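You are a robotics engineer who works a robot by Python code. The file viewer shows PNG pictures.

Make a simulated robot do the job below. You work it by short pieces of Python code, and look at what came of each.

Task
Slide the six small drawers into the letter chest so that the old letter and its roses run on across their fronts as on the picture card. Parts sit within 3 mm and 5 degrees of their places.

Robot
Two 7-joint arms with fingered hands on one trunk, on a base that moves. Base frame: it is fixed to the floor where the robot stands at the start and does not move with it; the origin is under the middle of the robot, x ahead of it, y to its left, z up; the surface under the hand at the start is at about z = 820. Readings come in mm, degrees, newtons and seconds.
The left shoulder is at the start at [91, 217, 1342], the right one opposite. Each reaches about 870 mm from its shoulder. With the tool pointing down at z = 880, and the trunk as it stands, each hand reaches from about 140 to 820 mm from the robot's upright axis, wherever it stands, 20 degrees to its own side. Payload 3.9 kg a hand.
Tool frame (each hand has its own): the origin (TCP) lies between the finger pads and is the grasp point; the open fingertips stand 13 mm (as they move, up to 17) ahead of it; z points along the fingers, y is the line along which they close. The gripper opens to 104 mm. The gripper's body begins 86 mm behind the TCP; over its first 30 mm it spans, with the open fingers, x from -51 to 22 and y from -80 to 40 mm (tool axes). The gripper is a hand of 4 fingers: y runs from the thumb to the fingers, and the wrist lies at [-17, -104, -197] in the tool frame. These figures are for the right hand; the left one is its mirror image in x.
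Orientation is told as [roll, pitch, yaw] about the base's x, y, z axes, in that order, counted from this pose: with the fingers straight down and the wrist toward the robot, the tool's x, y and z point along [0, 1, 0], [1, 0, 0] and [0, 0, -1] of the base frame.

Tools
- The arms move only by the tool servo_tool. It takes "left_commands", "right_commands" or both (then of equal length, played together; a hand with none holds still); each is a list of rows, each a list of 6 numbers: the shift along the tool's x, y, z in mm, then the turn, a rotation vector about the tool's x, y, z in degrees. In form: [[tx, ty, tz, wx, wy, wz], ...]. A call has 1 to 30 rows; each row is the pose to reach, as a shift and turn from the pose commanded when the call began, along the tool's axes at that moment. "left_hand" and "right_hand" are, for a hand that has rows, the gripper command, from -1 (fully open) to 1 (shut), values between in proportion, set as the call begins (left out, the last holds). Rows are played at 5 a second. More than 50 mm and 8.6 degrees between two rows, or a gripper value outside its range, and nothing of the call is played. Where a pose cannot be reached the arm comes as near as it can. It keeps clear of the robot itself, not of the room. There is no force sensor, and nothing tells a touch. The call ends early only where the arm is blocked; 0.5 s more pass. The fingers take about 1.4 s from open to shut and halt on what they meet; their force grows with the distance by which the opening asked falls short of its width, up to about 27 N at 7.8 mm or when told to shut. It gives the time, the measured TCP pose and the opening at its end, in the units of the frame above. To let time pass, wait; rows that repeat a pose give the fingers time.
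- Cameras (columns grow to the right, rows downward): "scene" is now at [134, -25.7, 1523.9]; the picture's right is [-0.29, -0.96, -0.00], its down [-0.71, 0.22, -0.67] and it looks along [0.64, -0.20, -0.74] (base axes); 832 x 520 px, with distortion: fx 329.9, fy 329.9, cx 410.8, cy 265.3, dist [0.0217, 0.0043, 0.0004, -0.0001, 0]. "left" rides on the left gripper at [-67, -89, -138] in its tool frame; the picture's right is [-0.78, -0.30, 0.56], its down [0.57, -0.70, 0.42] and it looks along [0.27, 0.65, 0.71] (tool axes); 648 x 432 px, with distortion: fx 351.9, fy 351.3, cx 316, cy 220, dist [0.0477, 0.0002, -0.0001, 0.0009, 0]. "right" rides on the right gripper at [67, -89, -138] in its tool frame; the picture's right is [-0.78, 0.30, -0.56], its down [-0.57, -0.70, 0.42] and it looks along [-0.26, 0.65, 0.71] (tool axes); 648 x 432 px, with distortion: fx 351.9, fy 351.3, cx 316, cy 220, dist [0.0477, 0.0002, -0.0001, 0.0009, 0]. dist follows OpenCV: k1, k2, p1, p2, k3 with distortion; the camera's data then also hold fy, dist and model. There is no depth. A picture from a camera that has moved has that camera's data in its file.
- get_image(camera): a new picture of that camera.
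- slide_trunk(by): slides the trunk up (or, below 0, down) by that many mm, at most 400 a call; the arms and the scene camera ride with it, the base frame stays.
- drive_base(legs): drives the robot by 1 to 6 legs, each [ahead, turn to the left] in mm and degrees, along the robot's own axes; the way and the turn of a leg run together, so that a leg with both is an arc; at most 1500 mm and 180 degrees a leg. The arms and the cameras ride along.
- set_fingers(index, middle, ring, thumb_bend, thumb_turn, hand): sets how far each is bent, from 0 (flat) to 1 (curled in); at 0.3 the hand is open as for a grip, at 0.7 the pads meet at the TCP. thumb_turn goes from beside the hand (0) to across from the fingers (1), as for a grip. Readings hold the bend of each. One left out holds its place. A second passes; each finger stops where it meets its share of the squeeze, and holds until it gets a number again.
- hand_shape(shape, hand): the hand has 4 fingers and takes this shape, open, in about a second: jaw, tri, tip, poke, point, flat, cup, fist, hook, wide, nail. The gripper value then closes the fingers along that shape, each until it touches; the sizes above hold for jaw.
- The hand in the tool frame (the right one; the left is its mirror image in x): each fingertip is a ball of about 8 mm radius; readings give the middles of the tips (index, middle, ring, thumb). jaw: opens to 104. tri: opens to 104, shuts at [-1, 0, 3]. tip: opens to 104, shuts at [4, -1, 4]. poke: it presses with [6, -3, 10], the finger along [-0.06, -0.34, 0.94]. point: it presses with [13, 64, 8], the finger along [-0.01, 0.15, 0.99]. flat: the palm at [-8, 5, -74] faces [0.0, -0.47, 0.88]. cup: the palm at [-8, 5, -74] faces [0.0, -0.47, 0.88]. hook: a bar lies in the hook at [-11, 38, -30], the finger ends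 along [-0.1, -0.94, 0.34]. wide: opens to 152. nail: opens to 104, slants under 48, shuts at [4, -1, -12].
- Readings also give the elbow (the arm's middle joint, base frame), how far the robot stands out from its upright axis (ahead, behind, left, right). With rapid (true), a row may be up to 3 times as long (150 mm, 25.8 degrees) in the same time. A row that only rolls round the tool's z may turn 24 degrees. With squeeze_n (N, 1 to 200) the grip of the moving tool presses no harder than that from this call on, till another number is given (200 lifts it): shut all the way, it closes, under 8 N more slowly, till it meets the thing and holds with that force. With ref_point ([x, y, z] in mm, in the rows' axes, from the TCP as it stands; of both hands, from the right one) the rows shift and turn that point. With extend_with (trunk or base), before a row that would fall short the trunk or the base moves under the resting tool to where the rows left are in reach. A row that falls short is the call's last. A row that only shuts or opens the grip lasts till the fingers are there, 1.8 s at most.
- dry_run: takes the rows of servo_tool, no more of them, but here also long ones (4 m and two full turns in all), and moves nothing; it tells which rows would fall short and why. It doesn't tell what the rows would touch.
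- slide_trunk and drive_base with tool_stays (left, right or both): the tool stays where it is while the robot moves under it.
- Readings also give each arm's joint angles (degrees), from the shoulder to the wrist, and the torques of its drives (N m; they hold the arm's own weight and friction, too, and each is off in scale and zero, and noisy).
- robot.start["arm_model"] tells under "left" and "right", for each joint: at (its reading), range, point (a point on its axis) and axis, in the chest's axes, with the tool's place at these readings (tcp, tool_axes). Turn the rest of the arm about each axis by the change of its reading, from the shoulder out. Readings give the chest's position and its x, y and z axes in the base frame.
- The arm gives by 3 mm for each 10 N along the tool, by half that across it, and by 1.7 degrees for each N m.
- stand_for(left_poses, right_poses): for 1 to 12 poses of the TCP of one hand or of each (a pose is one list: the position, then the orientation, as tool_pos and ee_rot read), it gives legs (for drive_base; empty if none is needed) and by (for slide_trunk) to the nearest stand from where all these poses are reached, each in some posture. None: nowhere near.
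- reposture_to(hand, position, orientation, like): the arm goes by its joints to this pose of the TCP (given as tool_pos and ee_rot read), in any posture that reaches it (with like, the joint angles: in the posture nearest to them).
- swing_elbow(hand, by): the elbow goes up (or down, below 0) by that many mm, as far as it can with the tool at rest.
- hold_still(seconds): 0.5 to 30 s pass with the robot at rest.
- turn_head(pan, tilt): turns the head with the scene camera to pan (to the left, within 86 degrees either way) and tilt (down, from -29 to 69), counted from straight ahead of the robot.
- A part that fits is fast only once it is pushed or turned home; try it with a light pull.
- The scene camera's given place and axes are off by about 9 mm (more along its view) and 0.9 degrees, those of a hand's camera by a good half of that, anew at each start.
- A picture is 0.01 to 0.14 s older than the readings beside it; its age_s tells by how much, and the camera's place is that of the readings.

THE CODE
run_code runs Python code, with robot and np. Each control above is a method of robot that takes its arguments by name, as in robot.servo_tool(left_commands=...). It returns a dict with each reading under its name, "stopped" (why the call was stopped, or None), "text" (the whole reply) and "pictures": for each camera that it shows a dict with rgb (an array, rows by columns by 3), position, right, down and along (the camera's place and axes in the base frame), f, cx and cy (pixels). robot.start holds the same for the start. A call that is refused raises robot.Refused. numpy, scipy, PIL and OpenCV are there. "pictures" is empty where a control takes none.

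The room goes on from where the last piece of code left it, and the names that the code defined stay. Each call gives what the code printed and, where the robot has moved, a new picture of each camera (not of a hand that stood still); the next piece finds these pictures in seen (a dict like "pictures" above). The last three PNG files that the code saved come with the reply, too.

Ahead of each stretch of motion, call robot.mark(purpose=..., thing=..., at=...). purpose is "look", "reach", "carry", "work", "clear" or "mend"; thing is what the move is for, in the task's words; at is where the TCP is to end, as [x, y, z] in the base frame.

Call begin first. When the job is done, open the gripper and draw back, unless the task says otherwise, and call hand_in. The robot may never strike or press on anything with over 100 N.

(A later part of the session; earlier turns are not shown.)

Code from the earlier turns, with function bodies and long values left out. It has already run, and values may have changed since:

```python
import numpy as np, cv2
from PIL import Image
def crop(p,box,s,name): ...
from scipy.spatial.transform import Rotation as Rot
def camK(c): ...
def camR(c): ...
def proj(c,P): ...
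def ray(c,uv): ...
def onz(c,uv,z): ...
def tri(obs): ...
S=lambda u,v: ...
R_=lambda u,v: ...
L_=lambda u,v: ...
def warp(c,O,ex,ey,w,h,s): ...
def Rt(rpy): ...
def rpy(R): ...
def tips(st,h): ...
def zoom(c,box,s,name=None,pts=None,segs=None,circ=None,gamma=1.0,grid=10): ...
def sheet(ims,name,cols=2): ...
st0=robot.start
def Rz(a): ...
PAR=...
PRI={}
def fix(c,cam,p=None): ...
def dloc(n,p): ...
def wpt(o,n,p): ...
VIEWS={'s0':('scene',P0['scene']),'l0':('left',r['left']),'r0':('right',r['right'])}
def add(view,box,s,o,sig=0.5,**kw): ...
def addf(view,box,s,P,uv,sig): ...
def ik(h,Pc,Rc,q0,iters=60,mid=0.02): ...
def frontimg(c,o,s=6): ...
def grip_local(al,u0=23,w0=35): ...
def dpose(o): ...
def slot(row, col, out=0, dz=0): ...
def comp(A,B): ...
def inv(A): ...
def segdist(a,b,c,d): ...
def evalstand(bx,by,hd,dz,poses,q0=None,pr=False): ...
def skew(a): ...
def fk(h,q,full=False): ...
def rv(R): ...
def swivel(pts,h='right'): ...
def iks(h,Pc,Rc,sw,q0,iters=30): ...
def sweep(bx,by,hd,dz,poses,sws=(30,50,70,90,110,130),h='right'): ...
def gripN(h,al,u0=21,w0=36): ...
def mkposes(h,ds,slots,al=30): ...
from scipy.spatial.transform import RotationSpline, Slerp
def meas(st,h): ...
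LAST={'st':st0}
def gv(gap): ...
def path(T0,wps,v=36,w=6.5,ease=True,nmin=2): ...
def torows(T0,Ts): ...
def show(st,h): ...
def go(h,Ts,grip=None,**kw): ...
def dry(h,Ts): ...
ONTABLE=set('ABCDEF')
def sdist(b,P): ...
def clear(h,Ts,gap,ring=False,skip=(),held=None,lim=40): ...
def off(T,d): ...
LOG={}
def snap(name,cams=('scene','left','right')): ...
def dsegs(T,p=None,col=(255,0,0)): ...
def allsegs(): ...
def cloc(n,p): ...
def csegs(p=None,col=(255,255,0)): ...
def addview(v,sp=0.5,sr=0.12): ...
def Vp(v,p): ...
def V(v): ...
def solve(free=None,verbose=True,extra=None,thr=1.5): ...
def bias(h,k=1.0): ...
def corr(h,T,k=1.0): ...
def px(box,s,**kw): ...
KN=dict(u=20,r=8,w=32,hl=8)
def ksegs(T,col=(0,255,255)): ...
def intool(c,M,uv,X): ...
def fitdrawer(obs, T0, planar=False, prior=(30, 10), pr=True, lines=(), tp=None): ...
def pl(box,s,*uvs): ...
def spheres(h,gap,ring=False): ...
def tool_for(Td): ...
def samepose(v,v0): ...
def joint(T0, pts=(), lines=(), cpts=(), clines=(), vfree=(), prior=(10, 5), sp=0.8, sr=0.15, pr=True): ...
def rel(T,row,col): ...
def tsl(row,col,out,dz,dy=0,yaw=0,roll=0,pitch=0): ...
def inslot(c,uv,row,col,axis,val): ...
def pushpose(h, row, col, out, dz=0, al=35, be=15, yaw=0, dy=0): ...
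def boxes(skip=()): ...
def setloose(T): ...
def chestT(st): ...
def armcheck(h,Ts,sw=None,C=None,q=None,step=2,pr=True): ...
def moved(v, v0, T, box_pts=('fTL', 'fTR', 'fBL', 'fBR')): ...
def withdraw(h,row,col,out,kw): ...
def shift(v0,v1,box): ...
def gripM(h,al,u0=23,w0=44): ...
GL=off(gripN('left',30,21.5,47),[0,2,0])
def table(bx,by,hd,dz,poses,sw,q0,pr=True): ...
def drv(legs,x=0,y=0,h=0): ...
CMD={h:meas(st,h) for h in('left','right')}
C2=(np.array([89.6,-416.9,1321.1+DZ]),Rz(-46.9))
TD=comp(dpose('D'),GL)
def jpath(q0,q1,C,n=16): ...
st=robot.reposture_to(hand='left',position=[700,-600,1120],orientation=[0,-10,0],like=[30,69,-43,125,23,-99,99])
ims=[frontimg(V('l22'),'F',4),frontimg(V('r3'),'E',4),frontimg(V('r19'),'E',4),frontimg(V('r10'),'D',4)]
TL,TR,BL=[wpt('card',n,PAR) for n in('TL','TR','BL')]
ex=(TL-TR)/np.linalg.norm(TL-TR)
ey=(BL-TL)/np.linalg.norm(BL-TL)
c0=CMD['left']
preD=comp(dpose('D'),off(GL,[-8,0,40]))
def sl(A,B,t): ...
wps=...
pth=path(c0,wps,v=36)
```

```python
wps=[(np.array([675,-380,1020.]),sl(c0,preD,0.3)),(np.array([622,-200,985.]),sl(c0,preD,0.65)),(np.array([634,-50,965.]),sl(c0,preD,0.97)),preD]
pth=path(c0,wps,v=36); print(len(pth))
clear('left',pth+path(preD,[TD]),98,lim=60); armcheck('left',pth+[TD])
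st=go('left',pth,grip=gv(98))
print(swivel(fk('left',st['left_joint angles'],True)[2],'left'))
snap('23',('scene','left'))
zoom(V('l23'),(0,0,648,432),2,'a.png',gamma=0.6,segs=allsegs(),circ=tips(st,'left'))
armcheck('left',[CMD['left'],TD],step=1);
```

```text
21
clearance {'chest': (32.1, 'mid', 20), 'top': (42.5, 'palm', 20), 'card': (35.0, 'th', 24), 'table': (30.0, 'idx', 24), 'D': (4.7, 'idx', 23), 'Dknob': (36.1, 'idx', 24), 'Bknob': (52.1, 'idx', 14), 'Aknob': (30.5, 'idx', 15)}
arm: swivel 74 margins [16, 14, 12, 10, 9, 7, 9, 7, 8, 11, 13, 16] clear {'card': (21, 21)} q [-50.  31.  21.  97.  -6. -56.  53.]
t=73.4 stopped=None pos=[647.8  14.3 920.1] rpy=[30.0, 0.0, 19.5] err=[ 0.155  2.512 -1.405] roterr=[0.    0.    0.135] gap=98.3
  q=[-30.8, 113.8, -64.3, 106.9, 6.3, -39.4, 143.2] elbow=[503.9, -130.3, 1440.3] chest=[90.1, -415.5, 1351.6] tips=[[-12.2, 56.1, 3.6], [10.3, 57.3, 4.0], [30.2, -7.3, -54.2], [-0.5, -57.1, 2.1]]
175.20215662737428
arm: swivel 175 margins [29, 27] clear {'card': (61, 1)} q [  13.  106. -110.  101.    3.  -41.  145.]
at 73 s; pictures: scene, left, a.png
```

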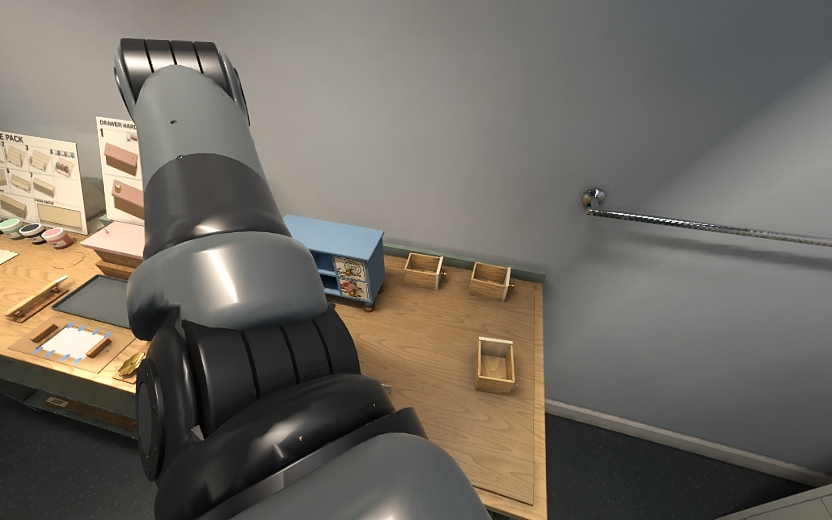

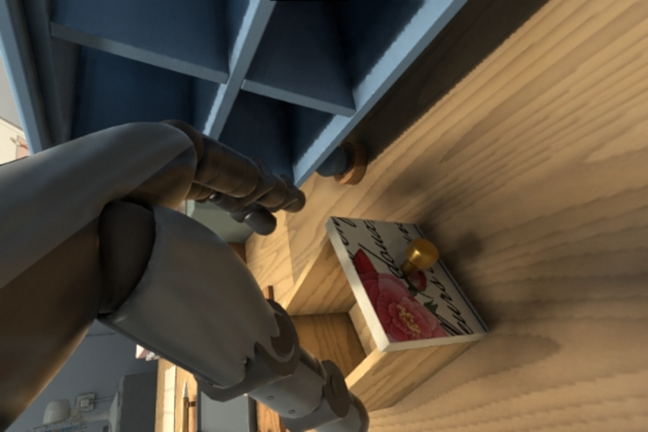

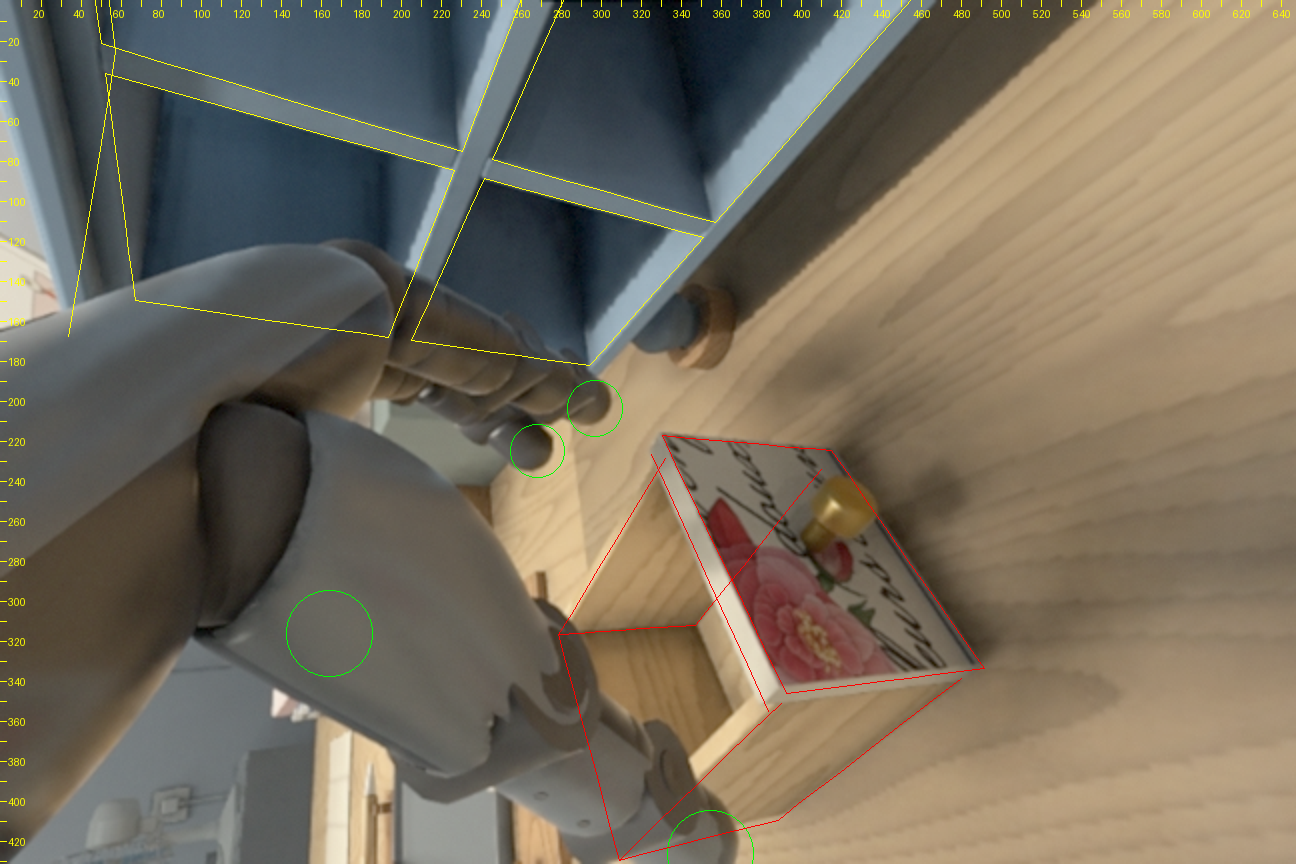

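```python
st=go('left',path(CMD['left'],[corr('left',TD,0.4)],v=17))
snap('24',('left',)); cc=moved('l24','l23',dpose('D')); print('match',cc)
print('in drawer frame',(tips(st,'left')-dpose('D')[0])@dpose('D')[1])
if cc>0.6:
    st=go('left',[CMD['left']]*3,grip=1,squeeze_n=15)
    snap('25',('left',))
    print('in drawer frame',(tips(st,'left')-dpose('D')[0])@dpose('D')[1], st['left_bend'])
    zoom(V('l25'),(210,180,460,432),4.5,'a.png',gamma=0.5)
    zoom(V('l25'),(0,0,648,432),2,'b.png',gamma=0.6,segs=allsegs(),circ=tips(st,'left'))
```

```text
t=74.6 stopped=None pos=[644.7  18.8 882.1] rpy=[30.1, 0.0, 19.5] err=[-0.23   0.469  0.033] roterr=[0.094 0.033 0.189] gap=98.3
  q=[-29.5, 104.8, -63.4, 100.9, 6.1, -41.8, 138.9] elbow=[499.2, -107.4, 1400.1] chest=[90.3, -415.4, 1351.6] tips=[[-12.2, 56.1, 3.6], [10.3, 57.3, 4.0], [30.2, -7.3, -54.2], [-0.5, -57.1, 2.1]]
match 0.8625606894493103
in drawer frame [[ 12.475 -53.667  38.362]
 [ 32.144 -54.821  49.3  ]
 [ 20.02    9.751 109.632]
 [ 21.577  59.555  45.527]]
t=76.5 stopped=None pos=[644.5  18.8 882. ] rpy=[30.0, 0.1, 19.4] err=[-0.43   0.469 -0.067] roterr=[-0.033  0.094  0.089] gap=71.9
  q=[-29.5, 104.8, -63.4, 100.9, 6.1, -41.8, 139.0] elbow=[499.2, -107.4, 1400.1] chest=[90.3, -415.4, 1351.6] tips=[[-11.0, 45.3, 3.8], [11.3, 45.1, 3.6], [30.3, -7.0, -58.7], [0.6, -41.7, 2.2]]
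in drawer frame [[ 13.559 -42.647  38.625]
 [ 32.772 -42.455  49.949]
 [ 18.044   9.525 113.493]
 [ 22.752  44.346  45.962]] [0.41, 0.41, 0.98, 0.44, 0.99]
at 77 s; pictures: scene, left, a.png, b.png
```

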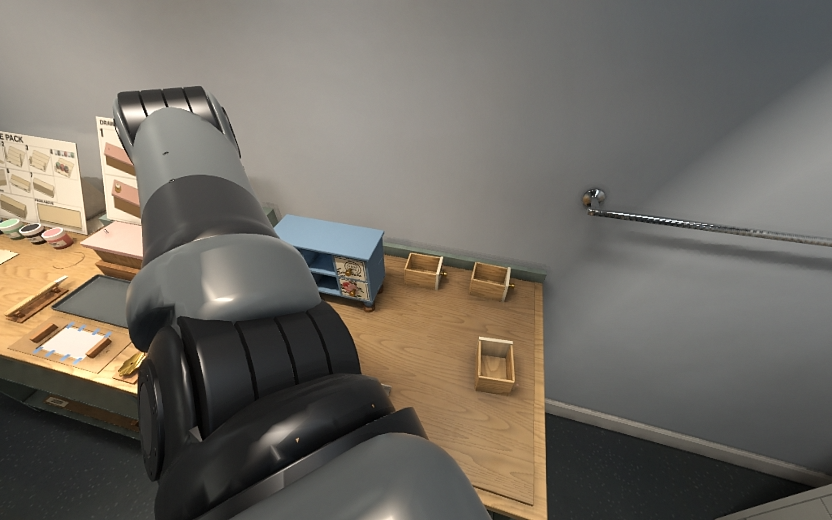

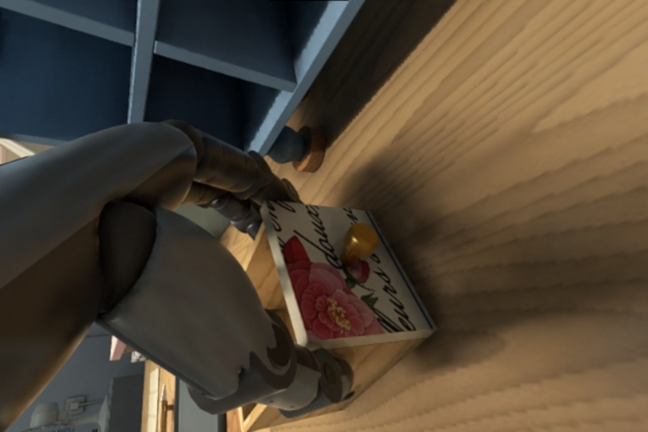

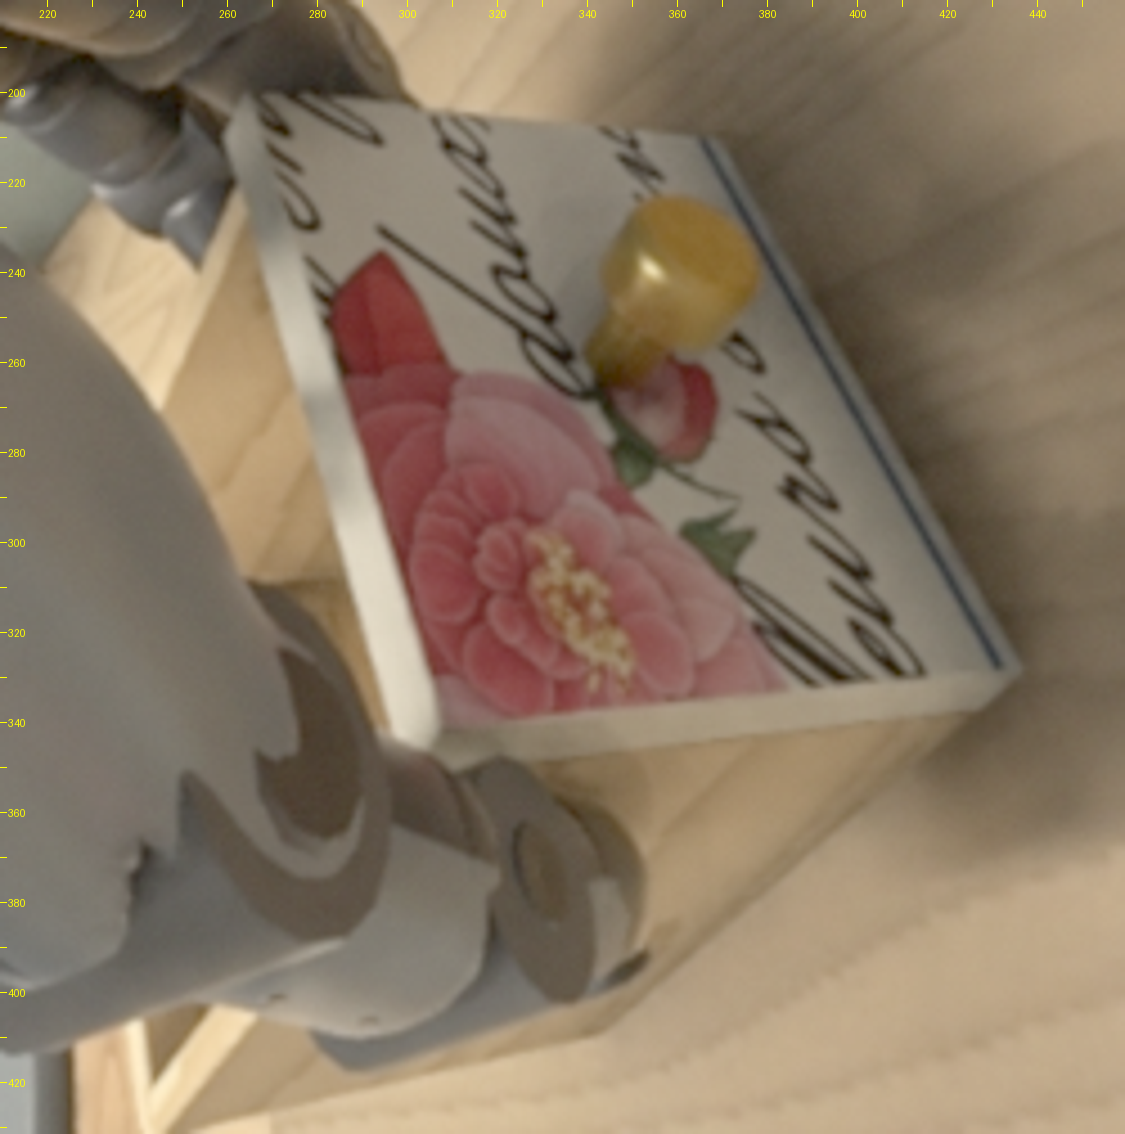

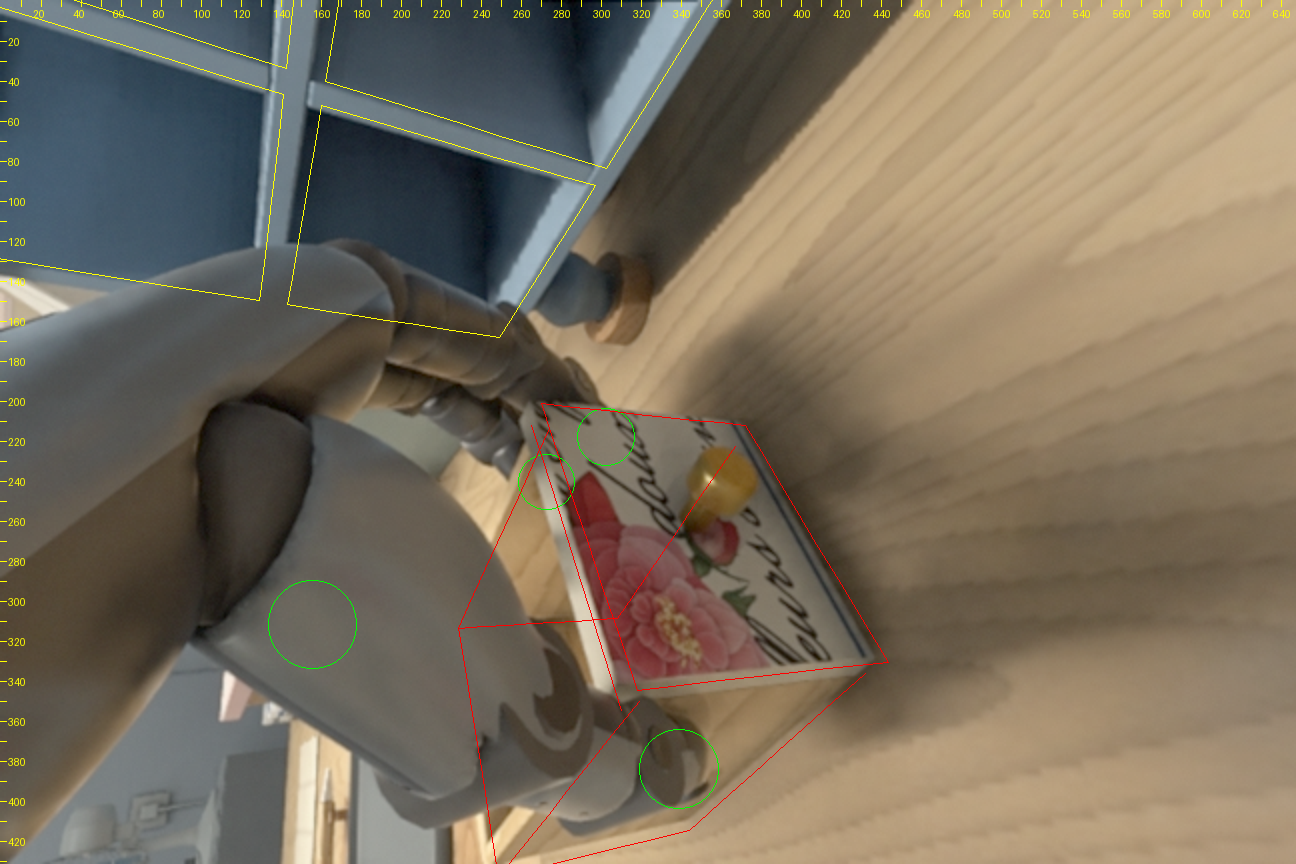

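```python
for k in ('0','22','23','24','25'):
    M=meas(LOG[k],'left'); c=VIEWS['l'+k][1]
    print(k,M[1].T@(c['position']-M[0]),np.degrees(rv((camR(c)@M[1]).T@(camR(VIEWS['l0'][1])@meas(st0,'left')[1]))))
zoom(V('l25'),(0,0,380,190),3.6,'a.png',gamma=0.5)
zoom(V('l23'),(30,0,390,200),3.8,'b.png',gamma=0.5)
zoom(V('l23'),(265,200,505,432),4.5,'c.png',gamma=0.5)
```

```text
0 [ -66.64   -90.3   -137.284] [0. 0. 0.]
22 [ -67.523  -89.116 -138.32 ] [-0.094 -0.226  0.096]
23 [ -66.397  -88.236 -139.486] [ 0.132 -0.101  0.136]
24 [ -65.69   -88.741 -140.258] [ 0.034 -0.225  0.126]
25 [ -66.096  -88.673 -140.173] [ 0.006 -0.138  0.003]
at 77 s; pictures: a.png, b.png, c.png
```

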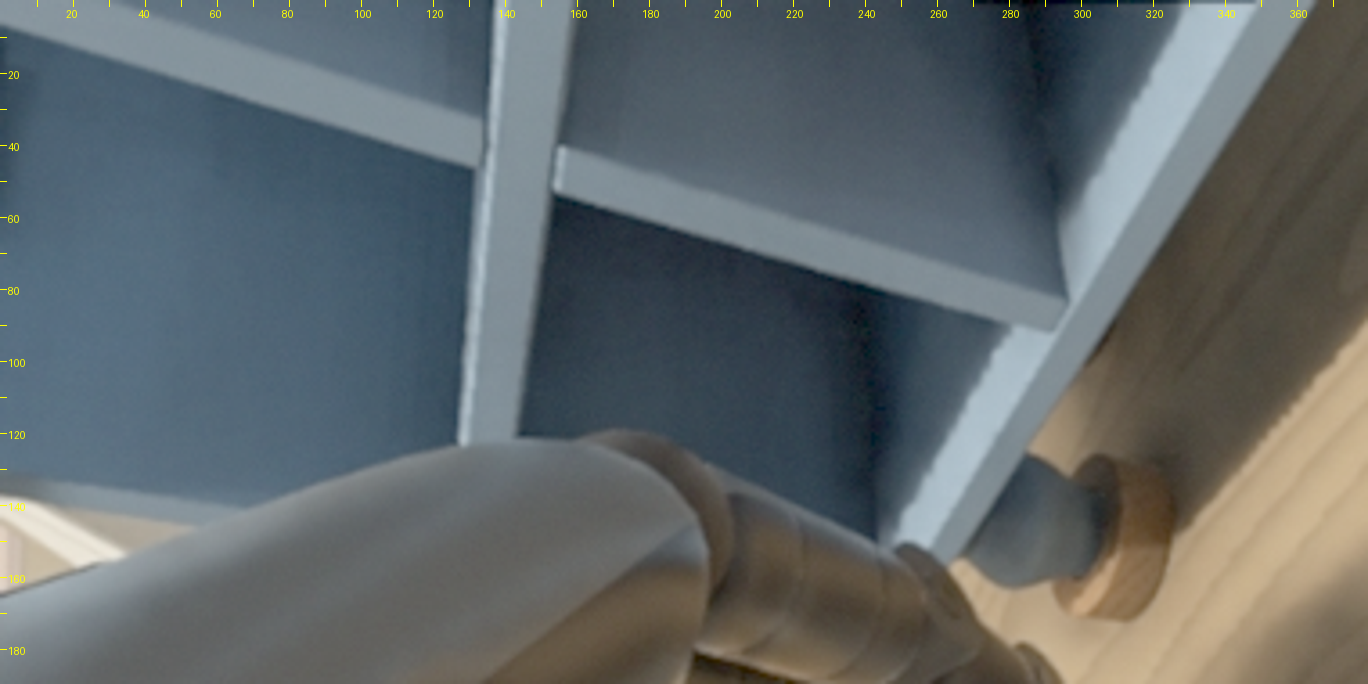

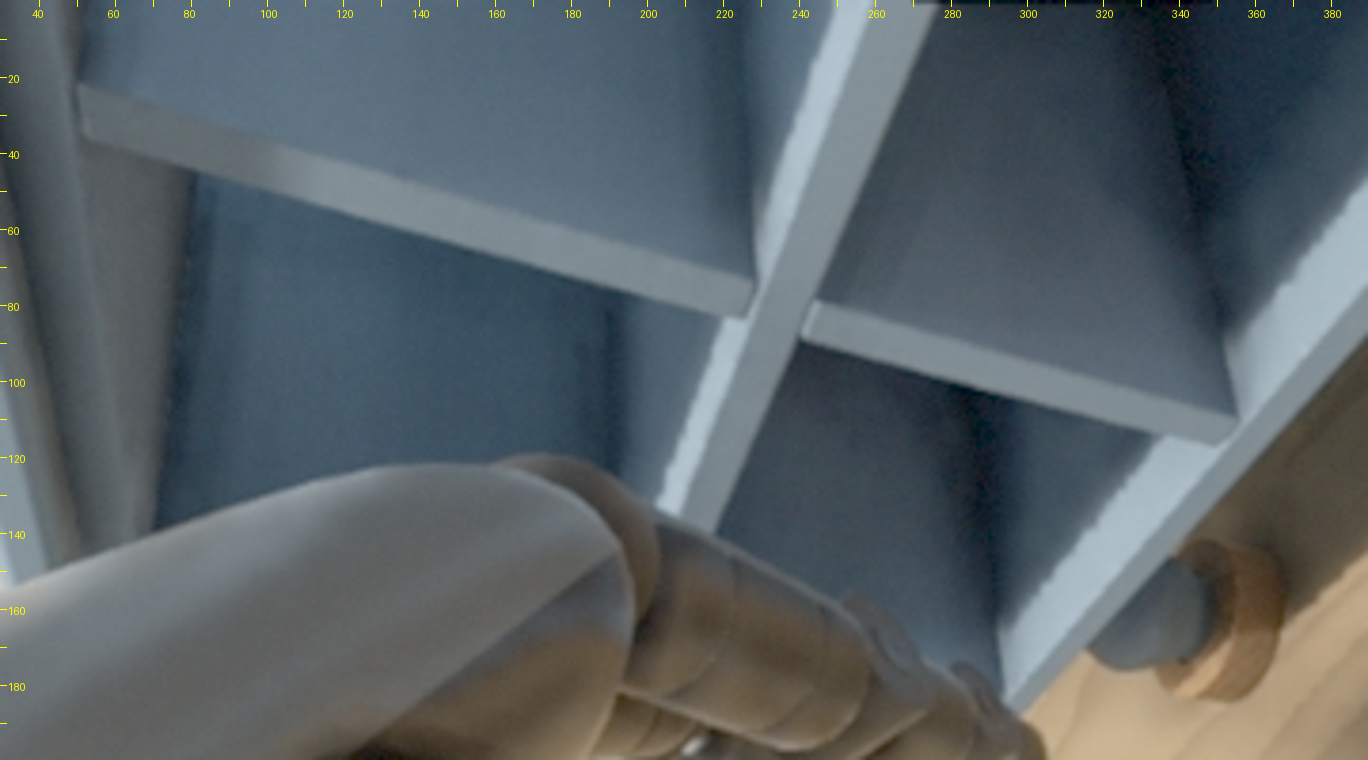

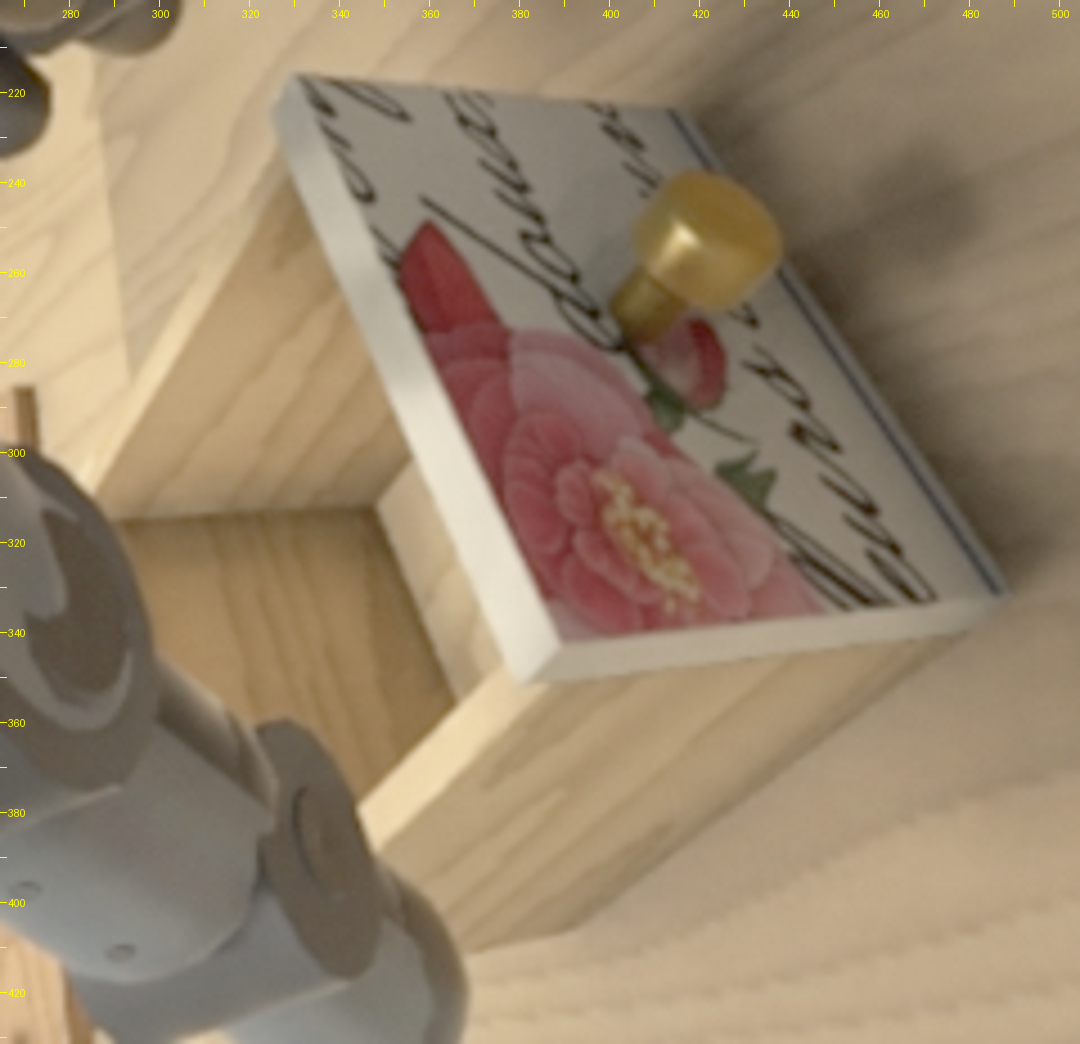

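```python
MOUNT={}
for h,ks in(('left',('0','22','23','24','25')),('right',('0','1','2','3','4','5','6','7','8','10','12','14','15','17'))):
    Rs=[meas(LOG[k],h)[1].T@camR(VIEWS[h[0]+k][1]).T for k in ks]
    MOUNT[h]=(np.array([67. if h=='right' else -67.,-89,-138]),Rot.from_matrix(np.array(Rs)).mean().as_matrix())
def smooth(v,st,cmd=None):
    h,c=VIEWS[v]
    if c.get('smoothed'): return
    Ts=[(np.asarray(c['position'],float),camR(c).T),comp(meas(st,h),MOUNT[h])]; w=[1,1]
    if cmd is not None: Ts.append(comp(cmd,MOUNT[h])); w.append(0.6)
    o=dict(c); o['position']=np.average([T[0] for T in Ts],axis=0,weights=w); R=Rot.from_matrix(np.array([T[1] for T in Ts])).mean(w).as_matrix()
    o['right'],o['down'],o['along']=R.T; o['smoothed']=True; VIEWS[v]=(h,o)
for v in('l0','l22','l23','l24','r0','r1','r3'): smooth(v,LOG[v[1:]])
smooth('l25',LOG['25'],CMD['left'])
_snap=snap
def snap(name,cams=('scene','left','right')):
    _snap(name,cams)
    for h in cams:
        if h!='scene': smooth(h[0]+name,LAST['st'],CMD[h])
add('l25',(0,0),3.6,'chest',0.7,o11BL=(488,120),o10BR=(483,168),o01TL=(562,146),o00TR=(556,193),o01BL=(1070,298),o00BR=(1052,333))
add('l23',(30,0),3.8,'chest',0.7,o11TL=(78,84),o10TR=(82,137),o11BL=(757,281),o10BR=(745,318),o01TL=(817,300),o00TR=(802,338),o01BL=(1240,418),o00BR=(1217,445),o00BL=(1003,697))
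add('l23',(265,200),4.5,'D',0.7,fTR=(296,71),gTR=(272,118),fTL=(563,643),gTL=(520,687),fBL=(1014,592),gBL=(972,630),fBR=(683,110),bBL=(577,929))
PAR['Hx'],PAR['Hy'],PAR['Hth']=PAR['Dx'],PAR['Dy'],PAR['Dth']
add('l25',(210,180),4.5,'H',0.7,fTR=(246,90),gTR=(223,137),fTL=(441,728),fBL=(1023,666),gBL=(980,706),fBR=(718,137),bBL=(604,1033),bTL=(148,1137))
for v in('l23','l25'): addview(v,0.6,0.12)
for k in list(PRI):
    if k[0]=='v' and k[-2]=='t': PRI[k]=(0,0.6)
keys=[k for k in PAR if k[0]!='v' or k in PRI]
old=dict(PAR); solve(keys)
zoom(V('l25'),(0,0,648,432),2,'b.png',gamma=0.6,segs=csegs()+dsegs(dpose('H')),circ=tips(st,'left'))
```

```text
rms 0.8064676197189312
zt=834.44±1.00, Wf=75.54±0.25, Hf=64.73±0.27, Tf=7.58±0.19, Wb=72.91±0.34, Hb=60.74±0.36, L=97.75±0.29, cx=744.36±0.95, cy=-52.83±0.71, cz=885.46±0.94, cth=-1.84±0.18, py=83.92±0.25, pz=73.78±0.23, t=6.63±0.49, of=5.97±0.76, Wt=272.41±0.69, Dt=105.01±0.98, ztop=154.81±0.84, kx=558.55±0.97, ky=-137.74±0.76, kth=-1.60±0.24, kW=298.93±1.15, kH=192.81±2.92, kB=92.22±1.30, kD=129.63±0.91, Ax=611.01±0.96, Ay=-264.33±0.61, Ath=8.40±0.21, Bx=602.94±1.35, By=-388.09±0.99, Bth=-14.90±0.35, Cx=690.98±1.38, Cy=-499.58±0.95, Cth=184.14±0.37, Dx=653.64±0.90, Dy=0.29±0.68, Dth=109.27±0.25, Ex=904.07±1.50, Ey=-333.55±1.05, Eth=90.66±0.38, Fx=904.76±1.88, Fy=-522.82±1.20, Fth=87.89±0.46, scenerx=-1.57±0.11, scenery=0.45±0.15, scenerz=1.02±0.11, scenetx=-3.89±1.90, scenety=4.65±1.34, scenetz=18.80±0.91, leftrx=-0.12±0.16, leftry=0.26±0.13, leftrz=0.52±0.13, lefttx=4.58±0.76, leftty=0.33±0.76, lefttz=6.06±0.91, rightrx=0.04±0.16, rightry=0.12±0.11, rightrz=-0.11±0.13, righttx=-0.40±0.78, rightty=-2.17±0.99, righttz=-3.21±1.13, ow=77.38±0.29, oh=66.18±0.22, Gx=655.17±1.13, Gy=-362.70±0.67, Gth=-14.00±0.24, Hx=654.28±0.98, Hy=0.76±0.86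, Hth=108.56±0.29
('l0', 'fixed', (np.float64(615.5), np.float64(-26.704520185945473), np.float64(1285.5202497690698)), array([-1.984, -0.977]))
('r0', 'fixed', (np.float64(510.5), np.float64(-416.1), np.float64(1241.7)), array([-2.042,  0.322]))
('r0', 'fixed', (np.float64(510.40000000000003), np.float64(-440.0), np.float64(1245.5)), array([-1.411,  2.436]))
('r1', 'G', 'fTR', array([-0.906, -1.776]))
('l25', 'H', 'bBL', array([-3.391,  0.44 ]))
('l23', 'chest', 'o00BL', array([ 0.809, -1.549]))
('l23', 'D', 'bBL', array([-3.627,  0.69 ]))
at 77 s; pictures: b.png
```

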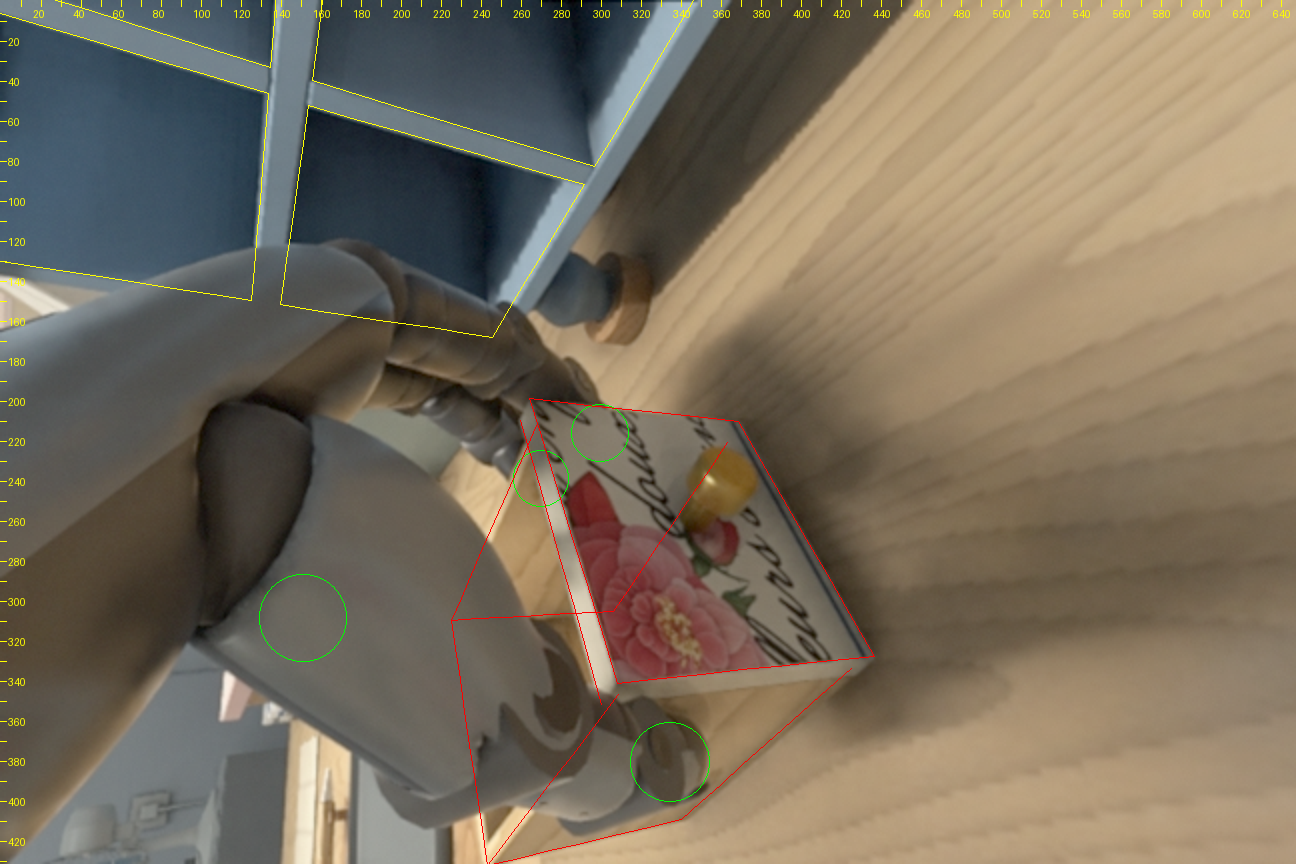

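```python
PAR['fb']=1.0
def dloc(n,p):
    u={'f':0,'g':p['Tf'],'b':p['L']}[n[0]]
    W=p['Wb'] if n[0]=='b' else p['Wf']; H=p['Hb'] if n[0]=='b' else p['Hf']
    return np.array([u,W/2*(1 if n[2]=='L' else -1),H if n[1]=='T' else (0 if n[0]=='b' else p['fb'])])
keys=[k for k in PAR if k[0]!='v' or k in PRI]; solve(keys,thr=2)
KN['w']=(PAR['Hf']+PAR['fb'])/2; Rc=Rz(PAR['cth'])
HELD=comp(inv(CMD['left']),dpose('H')); ONTABLE.discard('D'); c0=CMD['left']
pre=tsl(0,1,107,2.7)
def dT(x,y,z,th): return tool_for((np.array([x,y,z],float),Rz(th)))
print(slot(0,1,107,2.7)[0])
wps=[dT(653,0,860,105),dT(640,-22,884,70),dT(630,-42,890,30),pre]
pth=path(c0,wps,v=28,w=7); print(len(pth))
clear('left',pth,73,held=HELD,lim=45)
for sw in(70,110,160): armcheck('left',pth,sw=sw)
dry('left',pth+[tsl(0,1,44,1)]);
```

```text
rms 0.7784350951702094
zt=833.30±1.12, Wf=75.49±0.25, Hf=65.95±0.60, Tf=7.57±0.19, Wb=72.84±0.34, Hb=61.85±0.60, L=97.83±0.29, cx=744.35±0.95, cy=-52.90±0.71, cz=885.51±0.95, cth=-1.83±0.18, py=83.92±0.25, pz=73.76±0.23, t=6.65±0.49, of=6.01±0.76, Wt=272.39±0.69, Dt=104.97±0.98, ztop=154.80±0.84, kx=558.79±0.98, ky=-137.57±0.77, kth=-1.54±0.24, kW=298.72±1.16, kH=193.84±3.00, kB=92.51±1.34, kD=129.73±0.92, Ax=611.01±0.95, Ay=-264.47±0.61, Ath=8.42±0.21, Bx=602.87±1.36, By=-388.18±0.99, Bth=-14.92±0.35, Cx=691.20±1.38, Cy=-499.77±0.96, Cth=184.12±0.37, Dx=653.64±0.90, Dy=0.15±0.69, Dth=109.26±0.25, Ex=904.07±1.50, Ey=-333.66±1.06, Eth=90.62±0.38, Fx=905.05±1.90, Fy=-523.14±1.22, Fth=87.90±0.46, scenerx=-1.55±0.11, scenery=0.46±0.15, scenerz=1.01±0.11, scenetx=-3.92±1.90, scenety=4.86±1.35, scenetz=18.77±0.91, leftrx=-0.11±0.16, leftry=0.25±0.13, leftrz=0.51±0.13, lefttx=4.64±0.76, leftty=0.35±0.76, lefttz=6.04±0.91, rightrx=0.05±0.16, rightry=0.14±0.11, rightrz=-0.12±0.13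, righttx=-0.47±0.78, rightty=-2.10±0.99, righttz=-3.23±1.13, ow=77.38±0.29, oh=66.16±0.22, Gx=655.16±1.13, Gy=-362.80±0.67, Gth=-13.99±0.24, Hx=654.25±0.97, Hy=0.49±0.87, Hth=108.57±0.29, fb=1.42±0.62
('l0', 'fixed', (np.float64(615.5), np.float64(-26.704520185945473), np.float64(1285.5202497690698)), array([-2.103, -0.955]))
('r0', 'fixed', (np.float64(510.5), np.float64(-416.1), np.float64(1241.7)), array([-2.039,  0.317]))
('r0', 'fixed', (np.float64(510.40000000000003), np.float64(-440.0), np.float64(1245.5)), array([-1.427,  2.428]))
('l23', 'D', 'bBL', array([-2.213,  0.508]))
[637.407 -49.486 888.21 ]
19
clearance {'chest': (8.5, 'held', 16), 'card': (-6.7, 'cam', 11), 'table': (11.9, 'held', 0), 'Bknob': (43.0, 'held', 18)}
arm: swivel 70 margins [17, 13, 10, 9, 9, 9, 10, 13, 15, 17] clear {'card': (26, 0)} q [ -49.   30.   53.   92.  101.  -71. -120.]
arm: swivel 110 margins [2, -4, -8, -10, 'X', 'X', -10, -7, -4, -1] clear {'card': (48, 8)} q [-67.  54.  19.  75. -23.  51.  19.]
arm: swivel 160 margins [-3, -24, -30, -31, -30, -29, -27, -24, -18, -17] clear {'card': (47, 8)} q [ -80.   85.   13.   75. -161.  -50.  189.]
every row is in reach
left fingertips at the last pose, as now bent (base frame): [[712.0, -94.0, 926.0], [731.0, -94.0, 937.0], [717.0, -42.0, 1001.0], [723.0, -7.0, 933.0]]
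at 77 s; pictures: scene
```

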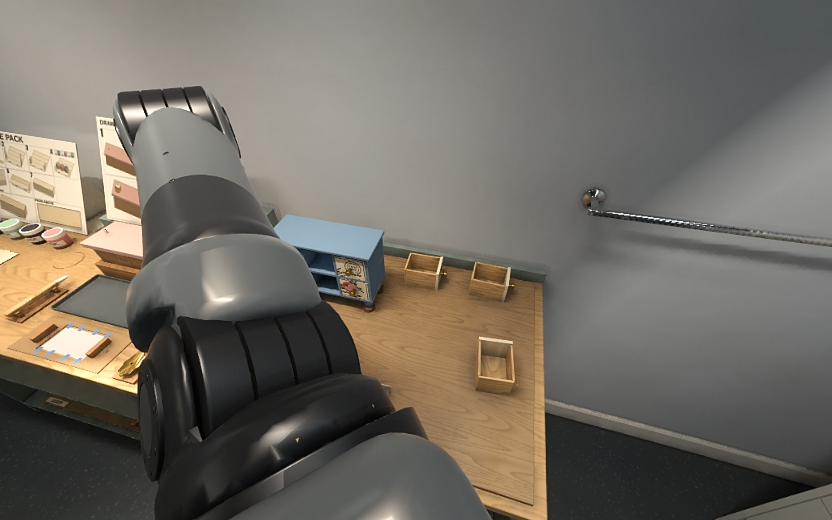

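```python
wps=[dT(655,0,872,106),dT(660,-26,918,76),dT(646,-48,928,42),dT(637,-50,908,10),pre]
pth=path(c0,wps,v=28,w=7); print(len(pth))
clear('left',pth,73,held=HELD,lim=45)
for sw in(40,70): armcheck('left',pth,sw=sw,q=[-48,28,23,97,-6,-56,49])
o=dry('left',pth+[tsl(0,1,44,1)])
```

```text
19
clearance {'chest': (0.1, 'held', 12), 'top': (29.8, 'mid', 6), 'card': (23.9, 'cam', 14), 'table': (12.3, 'held', 0), 'Bknob': (43.0, 'held', 18)}
arm: swivel 40 margins [32, 30, 29, 27, 25, 26, 30, 32, 29, 25] clear {'card': (6, 0)} q [ -31.   19.   69.   93.   81.  -90. -120.]
arm: swivel 70 margins [17, 13, 10, 8, 7, 7, 9, 11, 15, 17] clear {'card': (27, 0)} q [ -49.   30.   53.   92.  101.  -71. -120.]
every row is in reach
left fingertips at the last pose, as now bent (base frame): [[712.0, -94.0, 926.0], [731.0, -94.0, 937.0], [717.0, -42.0, 1001.0], [723.0, -7.0, 933.0]]
at 77 s; pictures: scene
```

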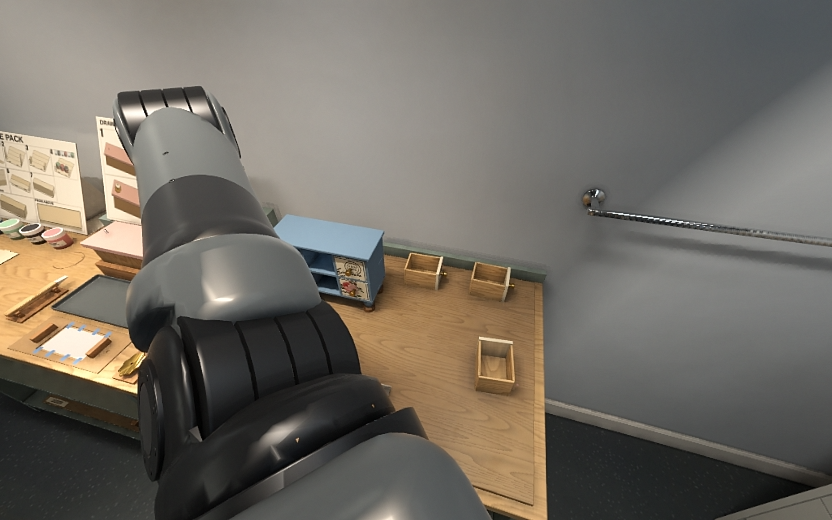

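```python
wps=[dT(655,0,876,106),dT(650,-6,932,76),dT(630,-14,942,42),dT(628,-28,918,10),pre]
pth=path(c0,wps,v=28,w=7); print(len(pth))
def minclear(h,Ts,gap,held=None,skip=()):
    names,A=spheres(h,gap); B=boxes(skip); out={}
    if held is not None:
        ex=[(u,v,w_) for u in(0,50,PAR['L']) for v in(-37,0,37) for w_ in(0,62)]+[(-19,0,33)]
        A=np.vstack([A,np.c_[np.array(ex)@held[1].T+held[0],np.zeros(len(ex))]])
    for k,b in B.items(): out[k]=min((sdist(b,A[:,:3]@R.T+P)-A[:,3]).min() for P,R in Ts)
    return out
mc=minclear('left',pth,73,HELD); clear('left',pth,73,held=HELD,lim=45); armcheck('left',pth,sw=60,q=[-48,28,23,97,-6,-56,49])
if mc['card']>18 and mc['chest']>7:
    robot.mark(purpose='carry',thing='drawer with the big rose',at=[float(a) for a in tsl(0,1,44,1)[0]])
    st=go('left',pth); print(swivel(fk('left',st['left_joint angles'],True)[2],'left'))
    snap('26',('scene','left'))
    Th=comp(CMD['left'],HELD)
    zoom(V('l26'),(0,0,648,432),2,'b.png',gamma=0.5,segs=csegs()+dsegs(Th))
    zoom(V('l26'),(170,180,460,432),4.5,'a.png',gamma=0.45)
```

```text
19
clearance {'chest': (9.2, 'held', 18), 'top': (32.7, 'mid', 5), 'card': (34.9, 'cam', 14), 'table': (12.4, 'held', 0), 'Bknob': (43.0, 'held', 18)}
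arm: swivel 60 margins [22, 18, 15, 14, 13, 13, 15, 17, 20, 22] clear {'card': (19, 0)} q [ -44.   26.   58.   93.   94.  -77. -119.]
t=83.5 stopped=None pos=[656.6 -47.9 936.4] rpy=[30.1, 0.1, -91.2] err=[-0.775 -0.932 -0.58 ] roterr=[ 0.098 -0.102 -0.111] gap=69.4
  q=[-47.3, 27.7, 55.2, 93.0, 98.6, -73.0, -120.0] elbow=[257.4, -69.4, 1185.1] chest=[90.1, -415.3, 1352.0] tips=[[-10.9, 44.3, 4.0], [11.3, 45.1, 3.6], [30.1, -4.1, -63.6], [0.6, -41.7, 2.2]]
66.14100163958337
at 83 s; pictures: scene, left, b.png, a.png
```

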